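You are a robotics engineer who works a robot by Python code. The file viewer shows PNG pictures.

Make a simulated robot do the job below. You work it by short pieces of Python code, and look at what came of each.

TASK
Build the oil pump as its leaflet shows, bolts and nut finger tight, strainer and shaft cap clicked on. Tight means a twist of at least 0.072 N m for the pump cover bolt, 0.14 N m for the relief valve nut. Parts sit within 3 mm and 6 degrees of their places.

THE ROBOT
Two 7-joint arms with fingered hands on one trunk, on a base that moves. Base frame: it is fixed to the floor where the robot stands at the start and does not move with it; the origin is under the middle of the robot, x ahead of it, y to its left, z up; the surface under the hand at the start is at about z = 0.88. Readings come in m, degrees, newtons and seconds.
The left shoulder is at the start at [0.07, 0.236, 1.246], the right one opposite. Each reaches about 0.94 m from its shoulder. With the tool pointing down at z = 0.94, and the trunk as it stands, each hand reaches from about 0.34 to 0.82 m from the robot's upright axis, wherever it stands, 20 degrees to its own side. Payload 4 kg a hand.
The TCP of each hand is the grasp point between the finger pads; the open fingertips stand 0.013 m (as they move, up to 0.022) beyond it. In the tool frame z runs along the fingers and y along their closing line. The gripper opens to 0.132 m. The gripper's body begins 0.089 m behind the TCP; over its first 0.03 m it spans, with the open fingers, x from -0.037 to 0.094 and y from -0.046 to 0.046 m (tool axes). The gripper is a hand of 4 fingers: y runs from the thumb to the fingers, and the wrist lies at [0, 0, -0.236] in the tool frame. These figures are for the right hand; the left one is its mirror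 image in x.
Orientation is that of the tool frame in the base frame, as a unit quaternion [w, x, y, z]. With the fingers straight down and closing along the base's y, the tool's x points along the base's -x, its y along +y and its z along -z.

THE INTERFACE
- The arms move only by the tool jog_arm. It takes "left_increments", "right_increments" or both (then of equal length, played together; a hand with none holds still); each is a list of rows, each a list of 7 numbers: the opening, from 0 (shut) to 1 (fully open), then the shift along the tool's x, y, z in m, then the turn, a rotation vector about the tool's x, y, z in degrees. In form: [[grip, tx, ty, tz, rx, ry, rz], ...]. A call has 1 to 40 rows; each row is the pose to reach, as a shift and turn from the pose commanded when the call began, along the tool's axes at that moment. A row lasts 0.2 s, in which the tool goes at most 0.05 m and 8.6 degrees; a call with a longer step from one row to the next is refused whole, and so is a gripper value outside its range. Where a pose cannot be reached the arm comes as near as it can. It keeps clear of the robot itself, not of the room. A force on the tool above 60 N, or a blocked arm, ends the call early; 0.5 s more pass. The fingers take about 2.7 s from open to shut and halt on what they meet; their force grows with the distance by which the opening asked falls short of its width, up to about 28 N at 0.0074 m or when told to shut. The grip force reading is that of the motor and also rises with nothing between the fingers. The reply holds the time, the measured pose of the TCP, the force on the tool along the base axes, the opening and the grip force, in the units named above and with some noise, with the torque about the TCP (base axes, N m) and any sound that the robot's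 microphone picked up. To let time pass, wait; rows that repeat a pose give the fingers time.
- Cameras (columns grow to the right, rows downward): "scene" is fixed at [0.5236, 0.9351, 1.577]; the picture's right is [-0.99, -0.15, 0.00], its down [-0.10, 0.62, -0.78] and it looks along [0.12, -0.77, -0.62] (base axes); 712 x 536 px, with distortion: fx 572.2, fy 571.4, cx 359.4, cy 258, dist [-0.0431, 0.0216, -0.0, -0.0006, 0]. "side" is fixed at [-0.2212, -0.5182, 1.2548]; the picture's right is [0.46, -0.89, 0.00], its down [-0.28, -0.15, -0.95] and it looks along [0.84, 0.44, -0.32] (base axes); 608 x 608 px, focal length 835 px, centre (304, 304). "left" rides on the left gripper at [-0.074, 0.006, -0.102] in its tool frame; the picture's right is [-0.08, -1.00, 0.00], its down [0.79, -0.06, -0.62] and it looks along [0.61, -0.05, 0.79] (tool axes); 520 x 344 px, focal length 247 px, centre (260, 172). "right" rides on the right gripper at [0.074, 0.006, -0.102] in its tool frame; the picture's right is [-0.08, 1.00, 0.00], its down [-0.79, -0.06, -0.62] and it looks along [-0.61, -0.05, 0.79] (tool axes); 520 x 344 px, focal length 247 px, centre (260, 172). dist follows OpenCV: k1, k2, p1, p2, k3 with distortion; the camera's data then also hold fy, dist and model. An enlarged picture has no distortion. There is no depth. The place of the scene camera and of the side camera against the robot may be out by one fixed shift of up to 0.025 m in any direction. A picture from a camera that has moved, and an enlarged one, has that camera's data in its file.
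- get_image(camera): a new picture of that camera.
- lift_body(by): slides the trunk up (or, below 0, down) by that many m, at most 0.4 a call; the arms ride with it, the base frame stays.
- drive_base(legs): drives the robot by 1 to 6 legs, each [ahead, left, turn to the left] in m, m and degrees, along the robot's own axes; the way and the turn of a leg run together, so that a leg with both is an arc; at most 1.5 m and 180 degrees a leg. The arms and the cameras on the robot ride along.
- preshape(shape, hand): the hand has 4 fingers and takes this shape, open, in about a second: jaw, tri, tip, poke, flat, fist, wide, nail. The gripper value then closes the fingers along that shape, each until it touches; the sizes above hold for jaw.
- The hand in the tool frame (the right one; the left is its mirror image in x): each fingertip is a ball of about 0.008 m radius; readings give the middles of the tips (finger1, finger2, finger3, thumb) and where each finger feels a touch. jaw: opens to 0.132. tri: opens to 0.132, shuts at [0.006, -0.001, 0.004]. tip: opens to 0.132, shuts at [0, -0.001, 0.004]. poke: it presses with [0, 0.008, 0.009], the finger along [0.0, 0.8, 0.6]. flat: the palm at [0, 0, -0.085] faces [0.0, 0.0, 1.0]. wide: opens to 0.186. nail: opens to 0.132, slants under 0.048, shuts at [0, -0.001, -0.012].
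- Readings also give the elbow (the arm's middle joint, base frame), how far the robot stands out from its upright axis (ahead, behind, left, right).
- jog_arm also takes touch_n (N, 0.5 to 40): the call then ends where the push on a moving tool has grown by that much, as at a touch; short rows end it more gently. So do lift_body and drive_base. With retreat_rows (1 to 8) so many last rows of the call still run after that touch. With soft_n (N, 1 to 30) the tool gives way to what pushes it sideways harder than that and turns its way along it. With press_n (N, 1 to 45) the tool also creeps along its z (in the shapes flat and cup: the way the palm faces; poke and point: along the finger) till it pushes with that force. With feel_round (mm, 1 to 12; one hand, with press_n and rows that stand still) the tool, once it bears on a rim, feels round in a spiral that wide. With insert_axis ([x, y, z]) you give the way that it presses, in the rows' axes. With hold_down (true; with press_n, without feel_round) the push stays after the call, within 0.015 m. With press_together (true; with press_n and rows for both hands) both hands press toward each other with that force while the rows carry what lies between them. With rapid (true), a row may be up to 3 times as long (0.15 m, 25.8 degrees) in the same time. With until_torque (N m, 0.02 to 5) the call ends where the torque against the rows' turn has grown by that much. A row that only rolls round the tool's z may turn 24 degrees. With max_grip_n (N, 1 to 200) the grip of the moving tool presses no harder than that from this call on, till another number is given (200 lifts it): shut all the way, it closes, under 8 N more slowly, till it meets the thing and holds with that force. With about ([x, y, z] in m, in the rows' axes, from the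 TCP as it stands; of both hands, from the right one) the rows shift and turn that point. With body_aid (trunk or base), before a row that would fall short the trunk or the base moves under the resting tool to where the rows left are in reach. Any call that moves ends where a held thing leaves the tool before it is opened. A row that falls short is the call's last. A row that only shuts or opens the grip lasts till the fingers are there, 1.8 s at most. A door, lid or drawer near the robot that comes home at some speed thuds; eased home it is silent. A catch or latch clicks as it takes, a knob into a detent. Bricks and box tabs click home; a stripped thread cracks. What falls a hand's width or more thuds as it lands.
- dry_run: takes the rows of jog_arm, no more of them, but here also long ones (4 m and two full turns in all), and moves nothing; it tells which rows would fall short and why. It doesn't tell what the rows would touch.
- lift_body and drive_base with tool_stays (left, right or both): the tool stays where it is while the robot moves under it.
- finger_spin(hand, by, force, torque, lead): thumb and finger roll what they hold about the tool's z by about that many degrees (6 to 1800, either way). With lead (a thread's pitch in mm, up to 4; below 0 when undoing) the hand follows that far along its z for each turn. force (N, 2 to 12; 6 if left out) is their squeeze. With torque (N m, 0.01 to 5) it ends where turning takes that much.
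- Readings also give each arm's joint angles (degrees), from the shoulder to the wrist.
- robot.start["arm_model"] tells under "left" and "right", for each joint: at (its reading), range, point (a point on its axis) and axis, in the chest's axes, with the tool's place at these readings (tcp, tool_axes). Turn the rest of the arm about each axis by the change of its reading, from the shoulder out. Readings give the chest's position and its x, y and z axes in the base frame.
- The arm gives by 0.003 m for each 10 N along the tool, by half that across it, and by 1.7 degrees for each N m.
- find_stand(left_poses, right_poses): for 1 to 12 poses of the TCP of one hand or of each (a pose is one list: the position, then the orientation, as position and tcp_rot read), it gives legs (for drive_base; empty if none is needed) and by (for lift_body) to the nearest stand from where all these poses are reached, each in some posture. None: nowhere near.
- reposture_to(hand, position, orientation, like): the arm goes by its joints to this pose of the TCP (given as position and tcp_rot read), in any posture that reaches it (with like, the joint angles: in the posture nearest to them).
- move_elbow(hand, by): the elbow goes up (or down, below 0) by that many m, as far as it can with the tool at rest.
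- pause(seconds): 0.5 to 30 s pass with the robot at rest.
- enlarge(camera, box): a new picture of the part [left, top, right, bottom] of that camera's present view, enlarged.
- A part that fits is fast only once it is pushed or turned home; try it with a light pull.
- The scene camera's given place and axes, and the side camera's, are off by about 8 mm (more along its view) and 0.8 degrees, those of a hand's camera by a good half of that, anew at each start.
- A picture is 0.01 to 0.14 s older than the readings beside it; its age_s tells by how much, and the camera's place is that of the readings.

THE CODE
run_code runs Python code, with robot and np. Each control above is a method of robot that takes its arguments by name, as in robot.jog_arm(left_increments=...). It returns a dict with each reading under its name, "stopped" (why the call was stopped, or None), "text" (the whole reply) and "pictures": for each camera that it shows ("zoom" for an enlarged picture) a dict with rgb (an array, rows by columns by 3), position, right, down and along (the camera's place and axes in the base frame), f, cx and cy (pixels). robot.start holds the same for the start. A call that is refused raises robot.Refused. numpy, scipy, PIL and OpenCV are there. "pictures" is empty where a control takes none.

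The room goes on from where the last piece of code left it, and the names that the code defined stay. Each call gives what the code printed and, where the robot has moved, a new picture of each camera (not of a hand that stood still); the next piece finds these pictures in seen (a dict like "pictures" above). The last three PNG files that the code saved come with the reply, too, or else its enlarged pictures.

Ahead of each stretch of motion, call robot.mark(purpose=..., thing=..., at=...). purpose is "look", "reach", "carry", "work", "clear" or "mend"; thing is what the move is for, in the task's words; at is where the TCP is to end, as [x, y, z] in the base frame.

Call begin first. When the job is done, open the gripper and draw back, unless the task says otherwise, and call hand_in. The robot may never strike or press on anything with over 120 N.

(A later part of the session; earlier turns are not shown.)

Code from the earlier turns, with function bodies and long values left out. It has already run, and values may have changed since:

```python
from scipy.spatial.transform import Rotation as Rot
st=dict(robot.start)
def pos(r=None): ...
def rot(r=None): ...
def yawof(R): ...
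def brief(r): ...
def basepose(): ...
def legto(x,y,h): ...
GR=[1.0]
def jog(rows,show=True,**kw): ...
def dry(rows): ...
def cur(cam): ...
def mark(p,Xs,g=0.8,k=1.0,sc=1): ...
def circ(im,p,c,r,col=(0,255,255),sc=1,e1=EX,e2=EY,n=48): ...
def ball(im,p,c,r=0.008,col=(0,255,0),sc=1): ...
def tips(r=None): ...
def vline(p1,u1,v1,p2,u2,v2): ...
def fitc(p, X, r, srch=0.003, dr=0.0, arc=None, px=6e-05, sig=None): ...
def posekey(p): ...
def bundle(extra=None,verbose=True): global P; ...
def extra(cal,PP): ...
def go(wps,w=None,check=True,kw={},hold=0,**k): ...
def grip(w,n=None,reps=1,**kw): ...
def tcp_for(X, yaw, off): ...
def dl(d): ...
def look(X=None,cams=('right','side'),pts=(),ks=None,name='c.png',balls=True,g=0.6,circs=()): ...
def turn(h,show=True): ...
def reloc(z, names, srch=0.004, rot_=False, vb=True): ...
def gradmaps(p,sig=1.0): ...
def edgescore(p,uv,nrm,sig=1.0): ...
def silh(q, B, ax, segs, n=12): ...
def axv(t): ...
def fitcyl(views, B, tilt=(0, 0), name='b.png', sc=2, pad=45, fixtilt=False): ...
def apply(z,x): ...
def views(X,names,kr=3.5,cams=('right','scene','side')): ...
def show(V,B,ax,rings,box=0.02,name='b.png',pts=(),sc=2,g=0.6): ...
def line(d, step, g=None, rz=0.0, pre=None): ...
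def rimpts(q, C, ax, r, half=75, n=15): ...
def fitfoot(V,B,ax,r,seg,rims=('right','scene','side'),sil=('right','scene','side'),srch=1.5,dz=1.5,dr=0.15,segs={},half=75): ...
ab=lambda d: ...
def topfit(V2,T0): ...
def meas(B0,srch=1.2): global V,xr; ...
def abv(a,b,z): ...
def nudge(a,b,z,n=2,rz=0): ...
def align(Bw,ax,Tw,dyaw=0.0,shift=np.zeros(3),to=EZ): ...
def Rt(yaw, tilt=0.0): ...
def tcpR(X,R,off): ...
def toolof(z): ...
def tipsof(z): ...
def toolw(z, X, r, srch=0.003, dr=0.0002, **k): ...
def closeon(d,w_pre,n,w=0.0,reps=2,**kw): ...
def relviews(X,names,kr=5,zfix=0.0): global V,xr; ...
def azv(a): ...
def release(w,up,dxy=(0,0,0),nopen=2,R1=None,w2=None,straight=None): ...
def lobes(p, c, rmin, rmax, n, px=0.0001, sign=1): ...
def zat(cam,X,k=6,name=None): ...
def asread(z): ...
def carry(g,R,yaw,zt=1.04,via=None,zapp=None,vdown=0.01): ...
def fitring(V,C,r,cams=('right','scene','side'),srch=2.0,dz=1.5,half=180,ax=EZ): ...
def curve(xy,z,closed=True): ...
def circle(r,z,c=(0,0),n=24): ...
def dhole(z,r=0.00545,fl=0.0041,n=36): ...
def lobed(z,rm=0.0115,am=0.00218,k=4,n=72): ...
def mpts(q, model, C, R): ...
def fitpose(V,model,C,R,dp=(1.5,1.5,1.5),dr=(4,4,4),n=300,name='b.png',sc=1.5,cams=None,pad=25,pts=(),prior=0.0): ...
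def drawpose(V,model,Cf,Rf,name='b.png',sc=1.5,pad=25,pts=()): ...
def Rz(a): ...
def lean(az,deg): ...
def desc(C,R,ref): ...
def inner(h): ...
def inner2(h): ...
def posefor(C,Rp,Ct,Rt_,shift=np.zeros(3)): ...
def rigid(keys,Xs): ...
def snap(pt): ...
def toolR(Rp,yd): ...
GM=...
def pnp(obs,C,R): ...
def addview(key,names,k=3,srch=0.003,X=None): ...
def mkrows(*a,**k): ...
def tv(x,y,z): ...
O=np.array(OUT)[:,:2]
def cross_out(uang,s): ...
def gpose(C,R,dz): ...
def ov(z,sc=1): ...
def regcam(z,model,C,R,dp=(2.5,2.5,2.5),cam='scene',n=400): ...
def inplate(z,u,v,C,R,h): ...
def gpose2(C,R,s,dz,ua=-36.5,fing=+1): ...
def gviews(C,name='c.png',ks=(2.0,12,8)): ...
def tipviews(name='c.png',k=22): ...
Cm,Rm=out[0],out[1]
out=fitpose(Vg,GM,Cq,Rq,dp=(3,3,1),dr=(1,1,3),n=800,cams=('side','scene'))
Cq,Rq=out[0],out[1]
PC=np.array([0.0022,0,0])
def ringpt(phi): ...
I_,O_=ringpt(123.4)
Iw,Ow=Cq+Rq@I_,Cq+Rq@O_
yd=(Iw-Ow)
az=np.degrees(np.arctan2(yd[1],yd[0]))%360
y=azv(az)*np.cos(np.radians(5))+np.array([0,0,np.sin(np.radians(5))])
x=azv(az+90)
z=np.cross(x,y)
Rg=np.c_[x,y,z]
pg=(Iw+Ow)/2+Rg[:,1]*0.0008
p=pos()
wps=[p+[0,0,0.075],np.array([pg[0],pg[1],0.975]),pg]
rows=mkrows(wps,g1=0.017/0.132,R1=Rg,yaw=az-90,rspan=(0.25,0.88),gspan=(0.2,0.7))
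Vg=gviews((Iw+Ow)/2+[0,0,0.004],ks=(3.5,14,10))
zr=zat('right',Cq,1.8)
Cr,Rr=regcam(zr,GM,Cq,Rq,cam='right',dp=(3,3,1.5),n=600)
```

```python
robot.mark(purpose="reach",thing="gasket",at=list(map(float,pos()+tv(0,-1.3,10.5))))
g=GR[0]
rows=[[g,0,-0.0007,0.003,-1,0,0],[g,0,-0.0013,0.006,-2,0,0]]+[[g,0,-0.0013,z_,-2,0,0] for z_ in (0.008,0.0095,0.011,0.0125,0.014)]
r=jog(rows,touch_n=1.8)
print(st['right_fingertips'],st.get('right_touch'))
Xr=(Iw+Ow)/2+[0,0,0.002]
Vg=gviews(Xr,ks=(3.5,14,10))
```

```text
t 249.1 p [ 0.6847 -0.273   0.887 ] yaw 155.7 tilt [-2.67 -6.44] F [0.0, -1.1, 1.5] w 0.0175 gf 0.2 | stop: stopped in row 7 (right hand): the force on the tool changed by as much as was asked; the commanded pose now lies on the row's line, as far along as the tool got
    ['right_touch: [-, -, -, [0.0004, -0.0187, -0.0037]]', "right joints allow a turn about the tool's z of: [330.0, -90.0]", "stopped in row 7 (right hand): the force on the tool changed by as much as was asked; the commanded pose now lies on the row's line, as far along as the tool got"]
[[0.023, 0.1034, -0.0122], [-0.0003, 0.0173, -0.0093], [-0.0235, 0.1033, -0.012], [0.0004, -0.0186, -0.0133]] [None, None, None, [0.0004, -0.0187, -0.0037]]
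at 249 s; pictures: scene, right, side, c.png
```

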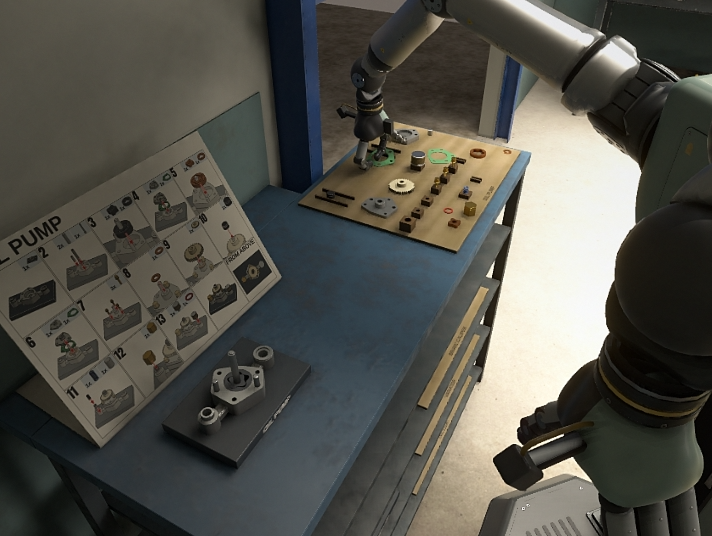

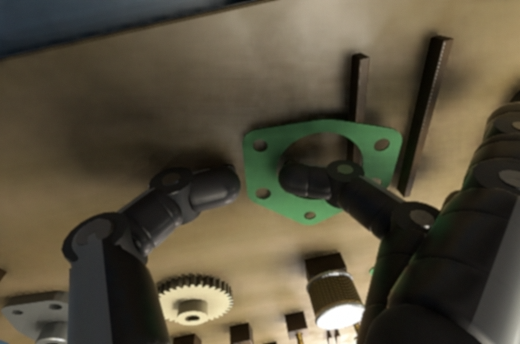

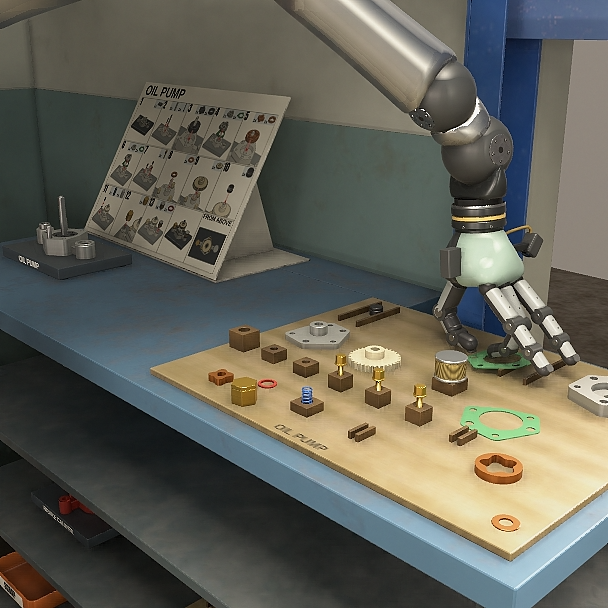

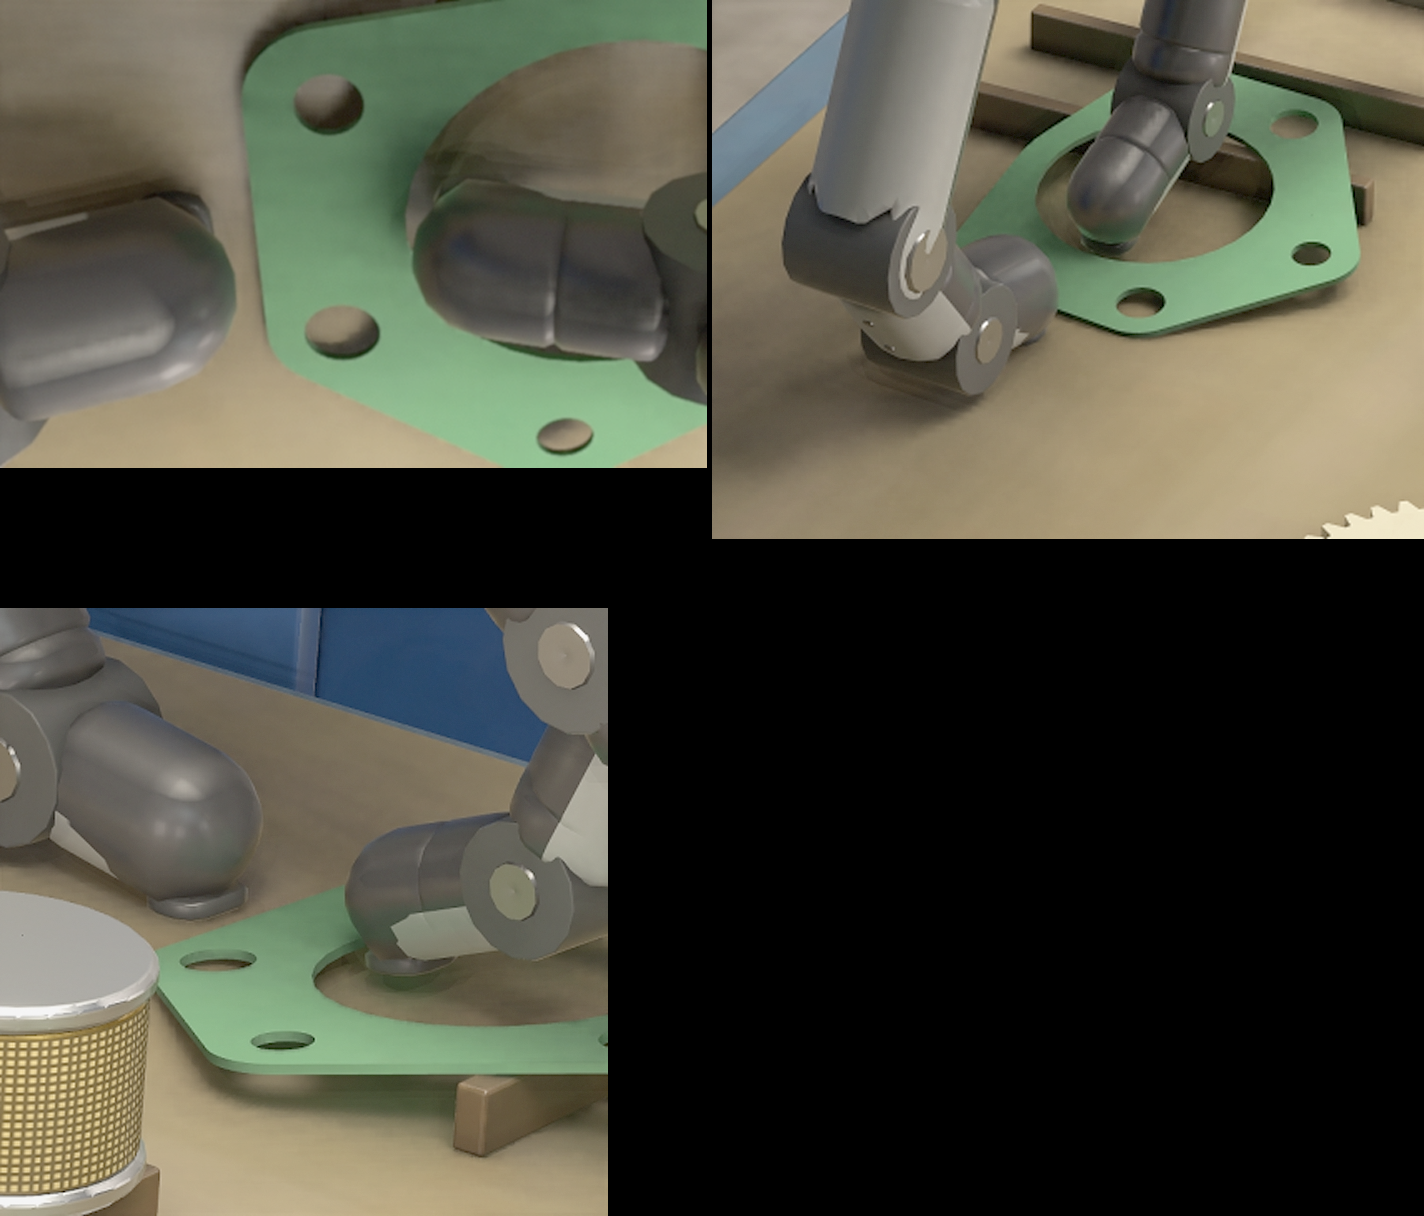

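```python
g=0.0035/0.132
rows=[[GR[0],0,0,0,-1.5,0,0],[GR[0],0,0,0,-3,0,0],[g,0,0,0.0002,-3,0,0],[g,0,0,0.0004,-3,0,0],[g,0,0,0.0005,-3,0,0],[g,0,0,0.0005,-3,0,0],[g,0,0,0.0005,-3,0,0]]
r=jog(rows,about=[0,-0.0187,-0.0037],max_grip_n=2)
print(st['right_fingertips'],st.get('right_touch'))
Vg=gviews(Xr,ks=(3.5,14,10))
```

```text
t 251.3 p [ 0.6852 -0.276   0.888 ] yaw 155.7 tilt [-4.32 -9.22] F [1.3, -1.7, 0.0] w 0.004 gf 0.0 | stop: None
    ['left_mean force: [-0.11, 0.19, -0.15]', 'right_mean force: [-0.38, -0.02, 0.18]', "right joints allow a turn about the tool's z of: [340.0, -90.0]"]
[[0.0229, 0.1033, -0.0143], [-0.0002, 0.0087, -0.0113], [-0.0231, 0.1016, -0.0126], [-0.0001, -0.0121, -0.0116]] None
at 251 s; pictures: scene, right, side, c.png
```

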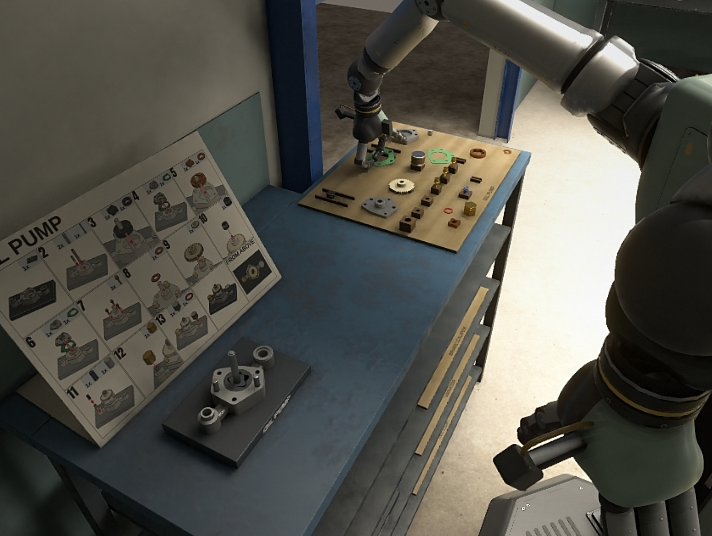

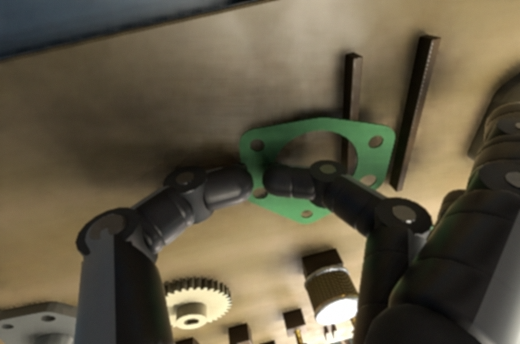

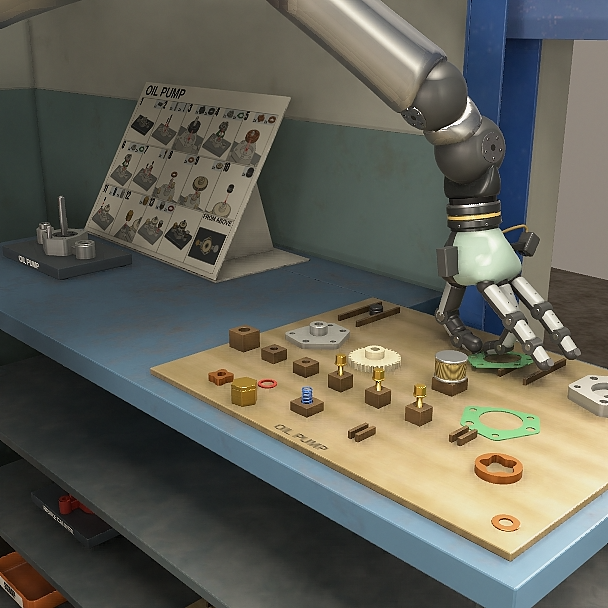

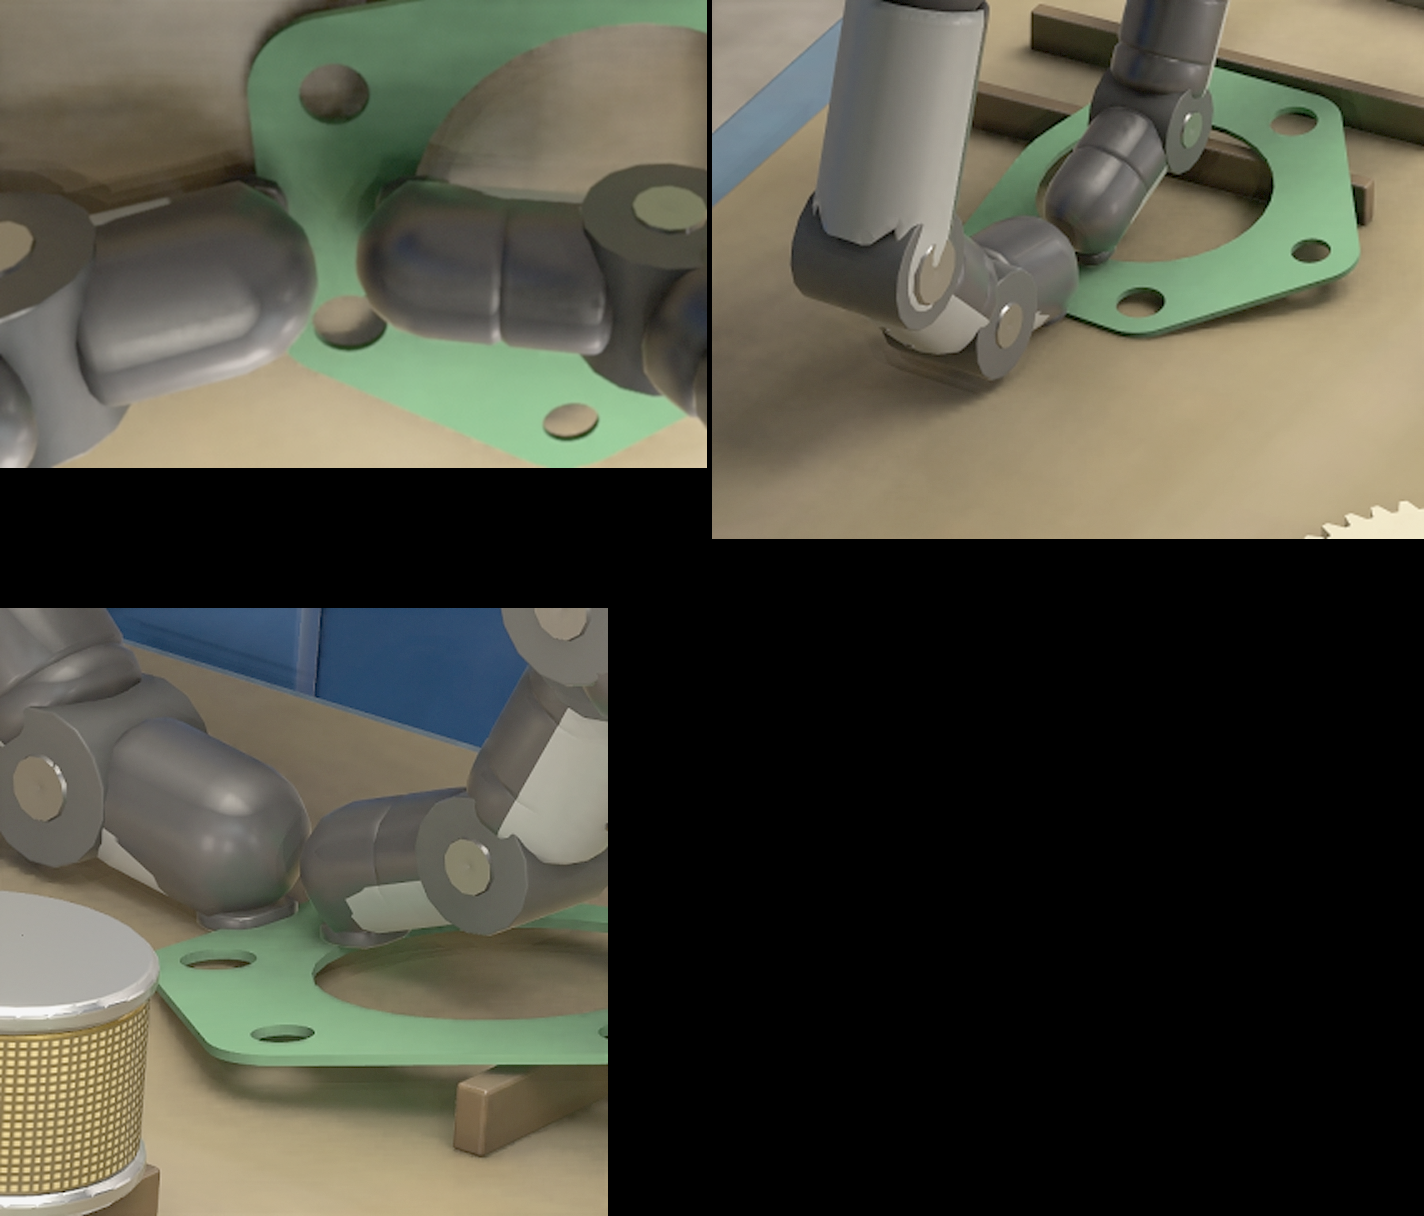

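```python
g=0.017/0.132
robot.mark(purpose="mend",thing="gasket",at=list(map(float,pos()+[0,0.001,-0.002])))
r=jog([[g,0,0,-0.0005,0,0,0],[g,0,-0.0003,0,2,0,0],[g,0,-0.0006,0.001,4,0,0]])
r=jog([[g,0,0,0,0,0,0]]*3,press_n=3)
print(st['right_fingertips'],st.get('right_touch'))
Vg=gviews(Xr,ks=(3.5,14,10))
```

```text
t 252.8 p [ 0.6851 -0.2754  0.8862] yaw 155.6 tilt [-2.51 -5.66] F [0.4, -0.4, 0.7] w 0.0161 gf 0.0 | stop: None
    ['right_touch: [-, -, -, [-0.0003, -0.0193, -0.0035]]', "right joints allow a turn about the tool's z of: [340.0, -90.0]"]
t 253.7 p [ 0.6855 -0.2755  0.8857] yaw 155.6 tilt [-2.4  -5.69] F [-0.9, 1.0, 2.8] w 0.0168 gf 0.0 | stop: None
    ['left_mean force: [0.29, -0.3, 0.07]', 'right_mean force: [-0.4, 0.38, 1.89]', 'right_touch: [-, -, -, [0.0001, -0.019, -0.004]]', "right joints allow a turn about the tool's z of: [340.0, -90.0]"]
[[0.0233, 0.1032, -0.0117], [-0.0001, 0.0156, -0.0111], [-0.0241, 0.1028, -0.0121], [-0.0001, -0.0183, -0.0131]] [None, None, None, [0.0001, -0.019, -0.004]]
at 254 s; pictures: scene, right, side, c.png
```

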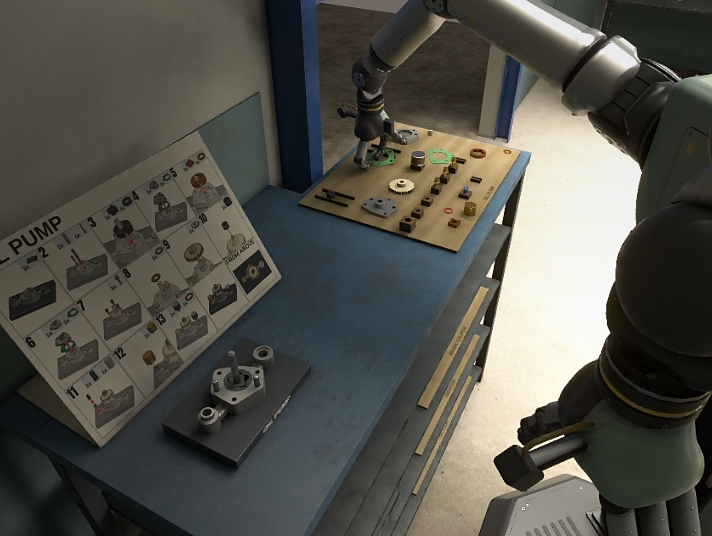

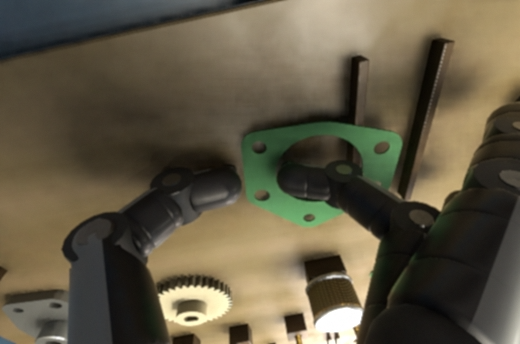

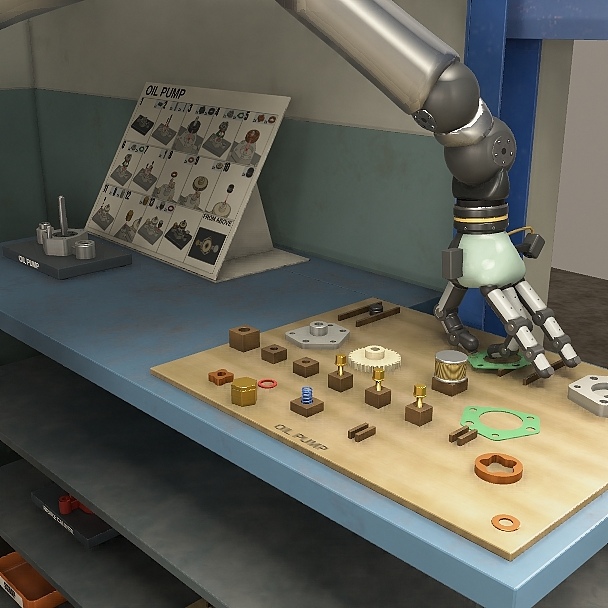

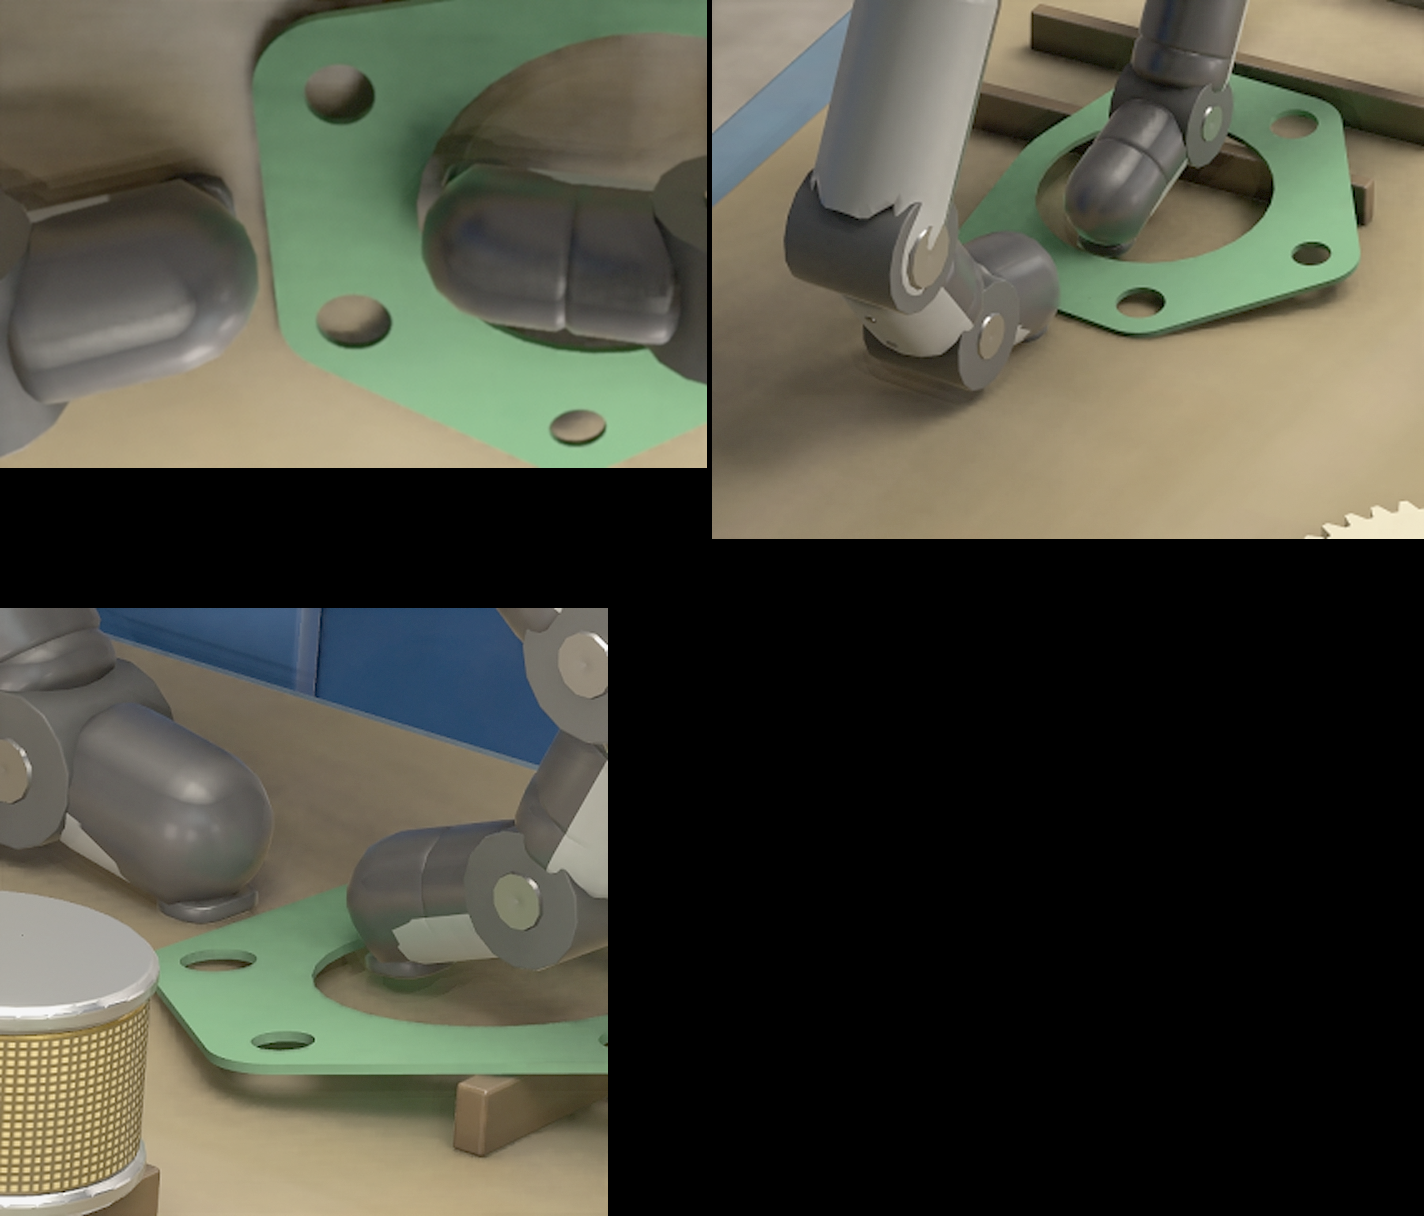

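```python
g=0.003/0.132
robot.mark(purpose="reach",thing="gasket",at=list(map(float,pos())))
r=jog([[g,0,0,0,0,0,0]]*2,press_n=3,max_grip_n=4)
print(st['right_fingertips'],st.get('right_touch'))
Vg=gviews(Xr,ks=(3.5,14,10))
```

```text
t 255.0 p [ 0.6853 -0.2739  0.8864] yaw 155.6 tilt [-2.4  -5.69] F [1.0, -0.2, 3.3] w 0.0101 gf 4.5 | stop: None
    ['left_mean force: [0.14, -0.37, -0.14]', 'right_mean force: [0.7, 0.14, 2.78]', 'right_touch: [-, [0.0, 0.0083, -0.0045], -, [0.0013, -0.0116, -0.0036]]', "right joints allow a turn about the tool's z of: [340.0, -90.0]"]
[[0.0234, 0.0937, -0.0047], [0.0002, 0.0115, -0.0109], [-0.0225, 0.0937, -0.0054], [0.0004, -0.0152, -0.0134]] [None, [0.0, 0.0083, -0.0045], None, [0.0013, -0.0116, -0.0036]]
at 255 s; pictures: scene, right, side, c.png
```

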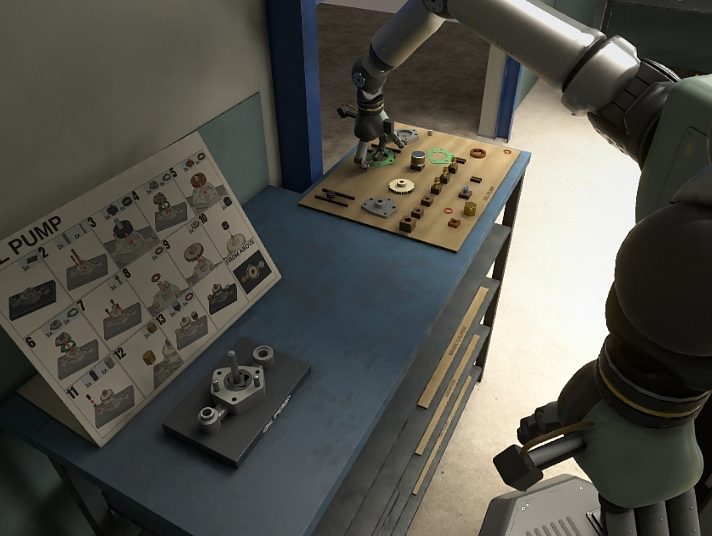

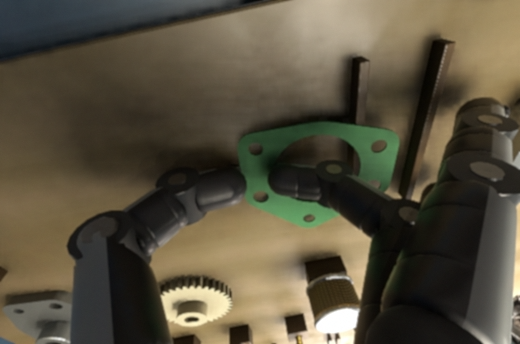

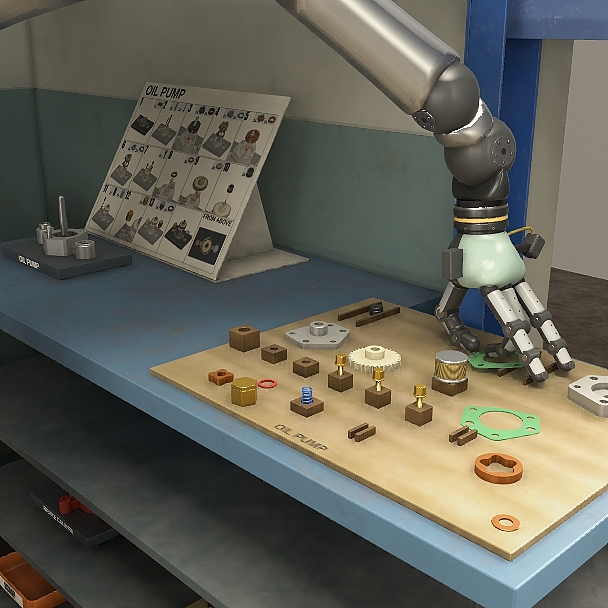

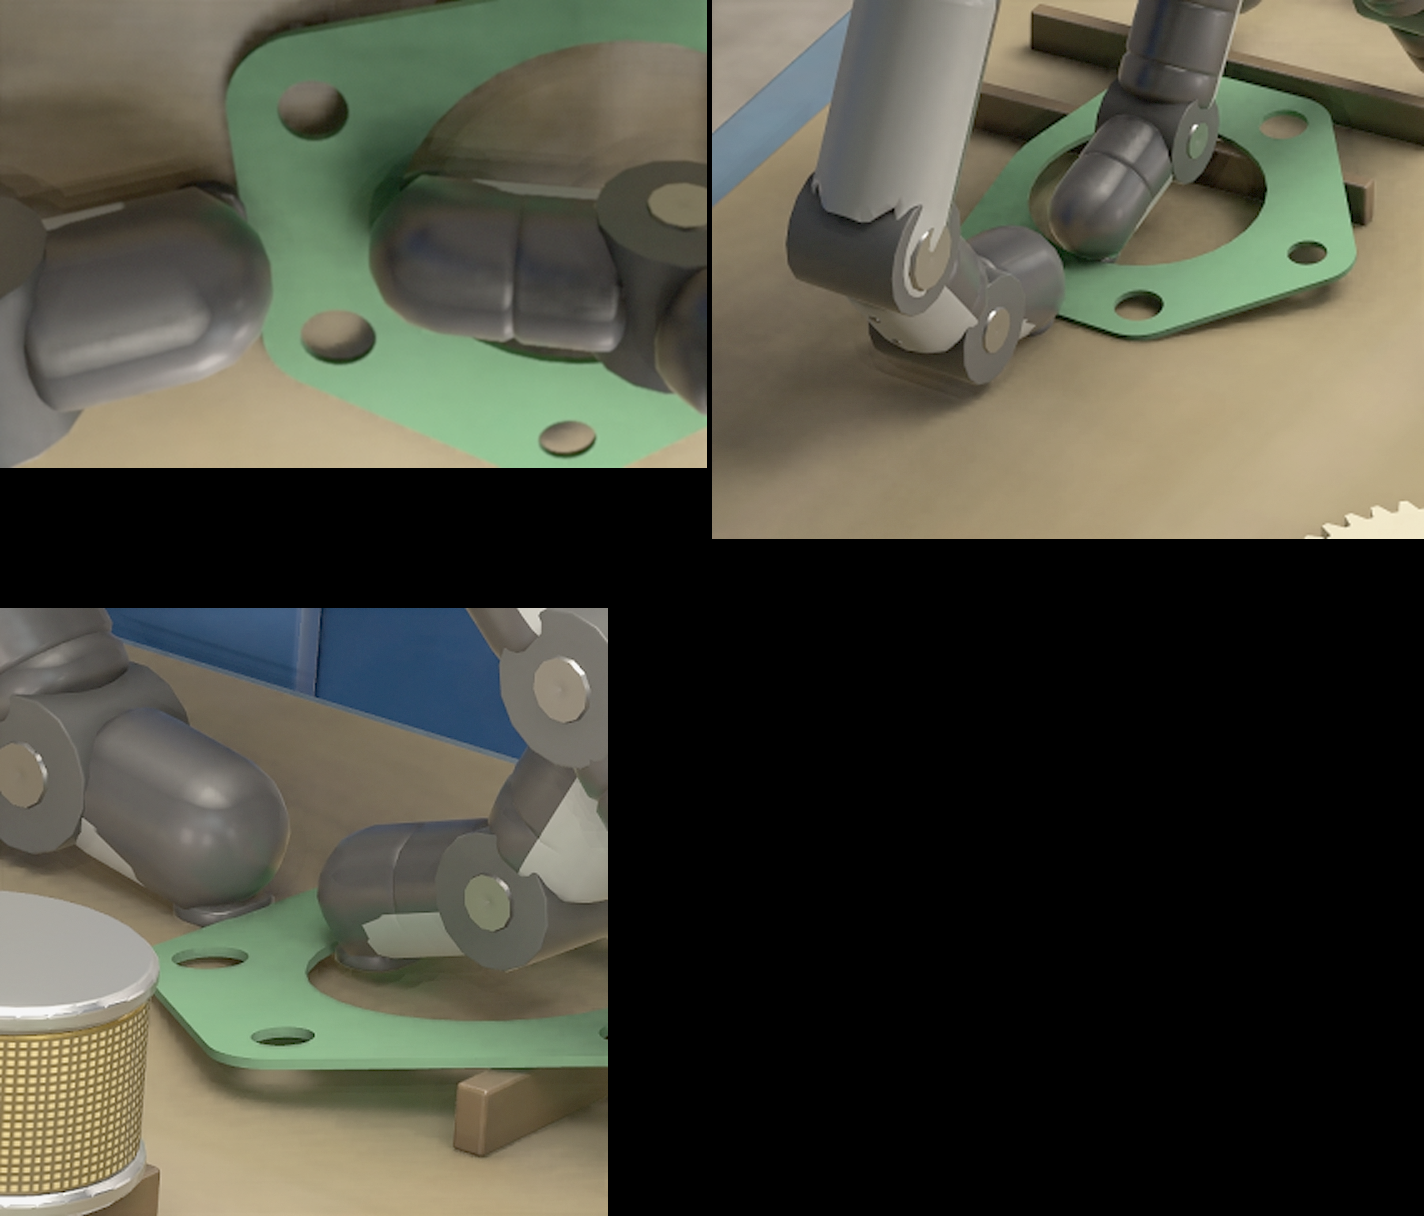

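```python
p=pos()
robot.mark(purpose="carry",thing="gasket",at=list(map(float,p+[0,0,0.022])))
rows=[[g,*dl([0,0,h*1e-3]),0,0,0] for h in (1,2,3.5,6,10,15,20,22)]
r=jog(rows,max_grip_n=2)
print(st['right_fingertips'],st.get('right_touch'))
Vg=gviews(Xr+[0,-0.015,0.016],ks=(2,10,6))
```

```text
t 256.9 p [ 0.6862 -0.2746  0.9064] yaw 155.6 tilt [-2.4  -5.69] F [-0.3, -0.1, 0.4] w 0.0095 gf 1.8 | stop: None
    ['right_touch: [-, [0.0016, 0.0066, -0.0054], -, [-0.0041, -0.008, -0.0037]]', "right joints allow a turn about the tool's z of: [340.0, -100.0]"]
[[0.0225, 0.0945, -0.0055], [0.0001, 0.011, -0.0109], [-0.0225, 0.0937, -0.0054], [0.0004, -0.0152, -0.0134]] [None, [0.0016, 0.0066, -0.0054], None, [-0.0041, -0.008, -0.0037]]
at 257 s; pictures: scene, right, side, c.png
```

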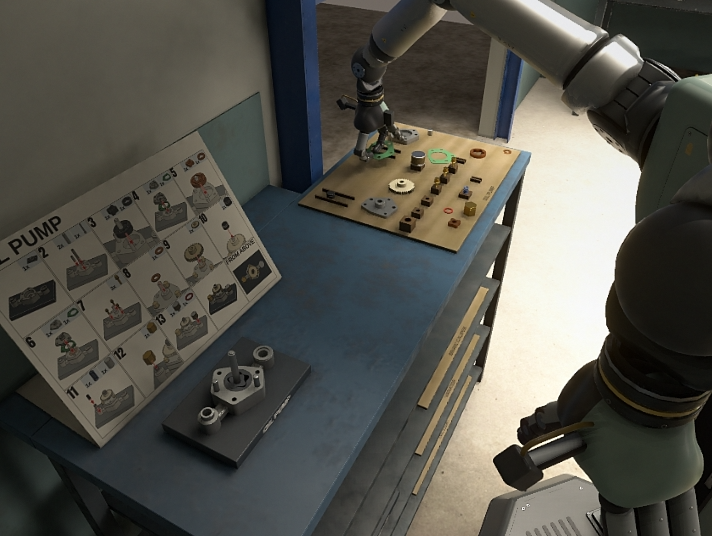

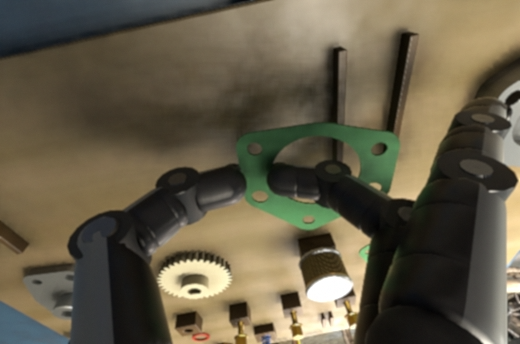

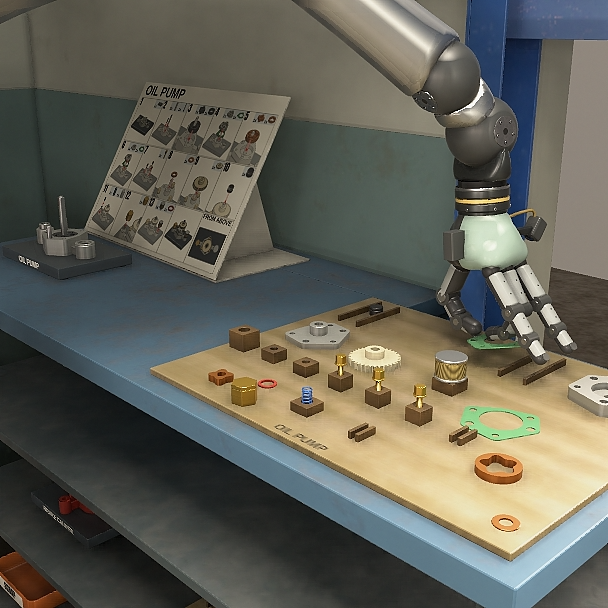

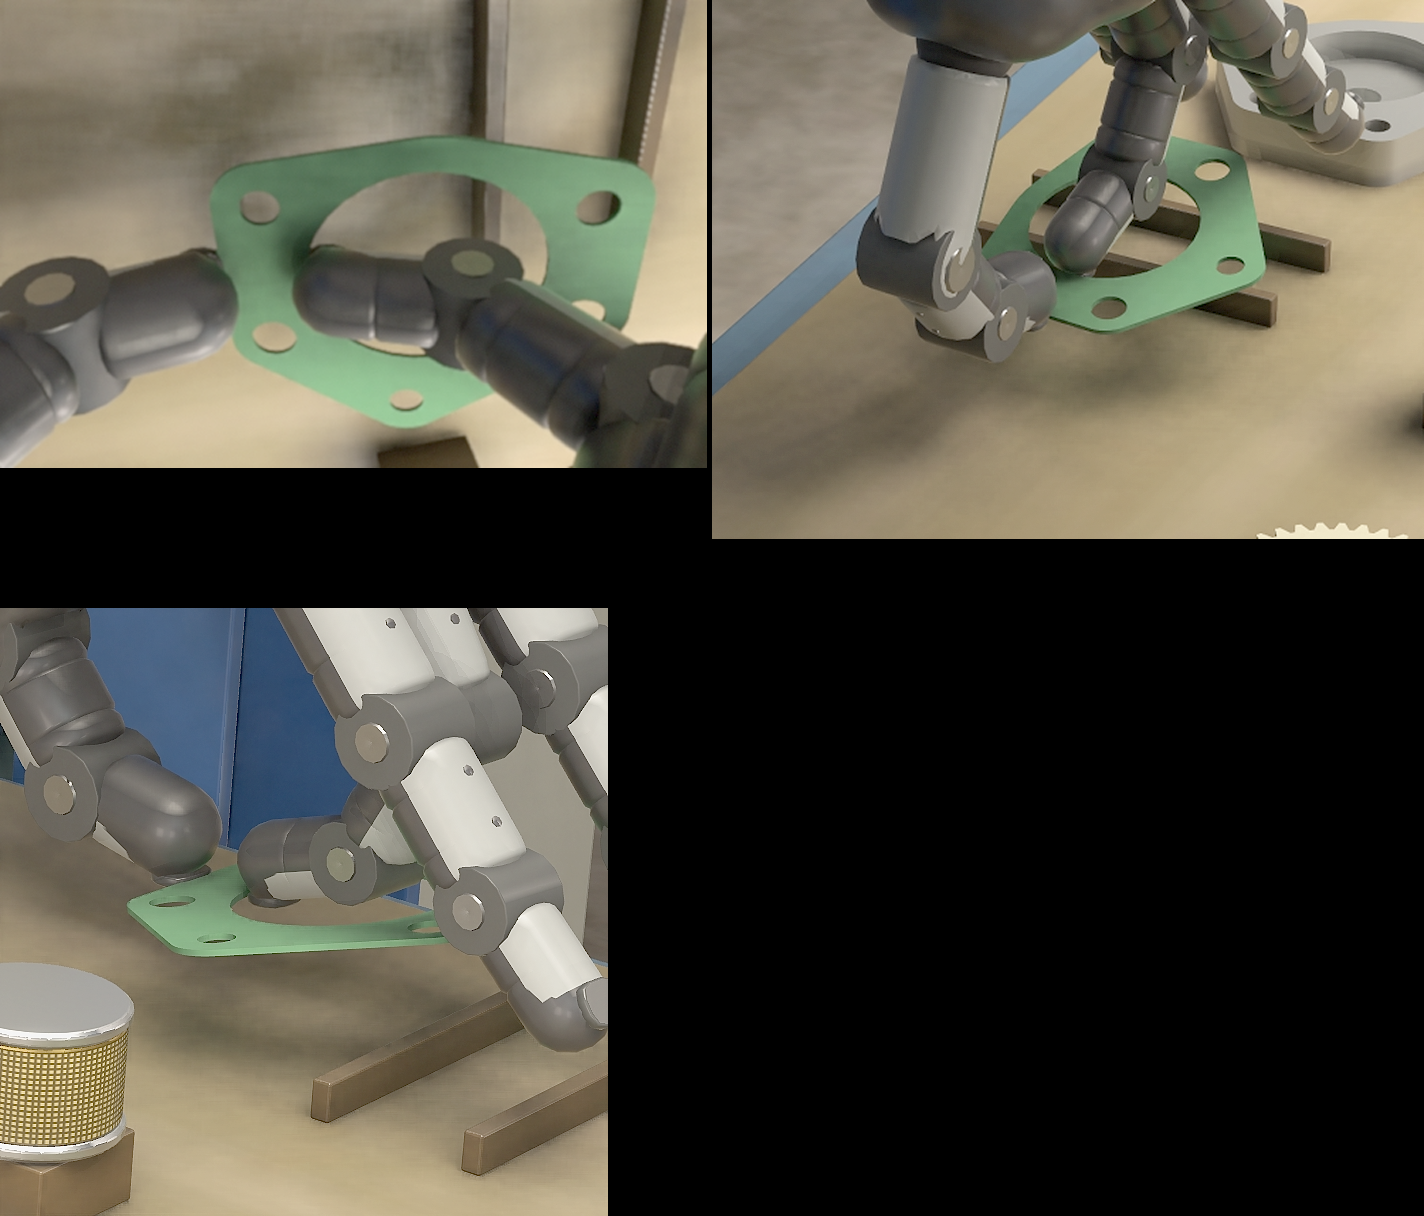

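```python
C0=Cq+[0.001,0.001,0.021]; R0=Rot.from_rotvec(-np.radians(3)*azv(-24)).as_matrix()@Rq
Vg={'right':zat('right',C0,1.8),'side':zat('side',C0,6),'scene':zat('scene',C0,9)}
out=fitpose(Vg,GM,C0,R0,dp=(3,3,4),dr=(5,5,4),n=1500)
Cq,Rq=out[0],out[1]; desc(Cq,Rq,pos())
Ct_=rot().T@(Cq-pos()); Rt_=rot().T@Rq; print(Ct_*1e3,Rt_.round(3))
```

```text
at [ -5.6  -26.37  10.78] lean 11.2 toward 65 turn 304.0
[-2.8279 27.8203 -7.8367] [[ 0.852  0.524  0.004]
 [ 0.522 -0.848 -0.087]
 [-0.042  0.076 -0.996]]
at 257 s; pictures: b.png
```

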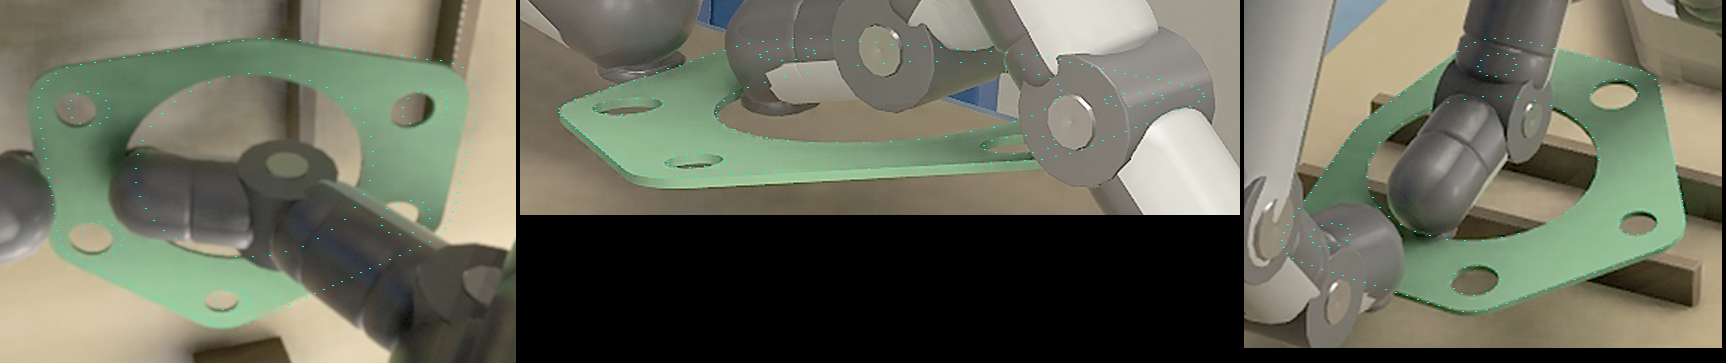

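```python
Rpt=Rot.from_rotvec(-np.radians(3.5)*azv(314+123.4-90)).as_matrix()@Rz(314)
print(Rpt[:,2])
Rtool=Rpt@Rt_.T
Ctg=Cm+azv(314+123.4)*0.0035; Ctg[2]=0.9018+0.0015+0.036*np.sin(np.radians(3.5))+0.002
pg=Ctg-Rtool@Ct_; print(pg,yawof(Rtool),Rtool[:,2])
p=pos()
robot.mark(purpose="carry",thing="gasket",at=list(map(float,pg)))
r=go([np.array([p[0]-0.01,p[1]-0.025,0.915]),np.array([pg[0]+0.004,pg[1]+0.012,0.914]),pg],R1=Rtool,rspan=(0.3,1),acc=0.008,vmax=0.03,rnd=0.02)
print(st['right_fingertips'],st.get('right_touch'))
Vg=gviews(Cm,ks=(1.8,10,5))
```

```text
[0.0133 0.0596 0.9981]
[ 0.6344 -0.3937  0.9004] 165.63856948585317 [ 0.012   0.024  -0.9996]
t 259.2 p [ 0.6336 -0.3931  0.9001] yaw 165.6 tilt [0.63 1.31] F [0.1, 0.7, 0.1] w 0.0095 gf 1.6 | stop: None
    ['right_touch: [-, [0.001, 0.0059, -0.0051], -, [-0.0011, -0.0083, -0.0034]]', "right joints allow a turn about the tool's z of: [350.0, -80.0]"]
[[0.0225, 0.0945, -0.0055], [0.0001, 0.011, -0.0109], [-0.0225, 0.0937, -0.0054], [0.0004, -0.0152, -0.0134]] [None, [0.001, 0.0059, -0.0051], None, [-0.0011, -0.0083, -0.0034]]
at 259 s; pictures: scene, right, side, c.png
```

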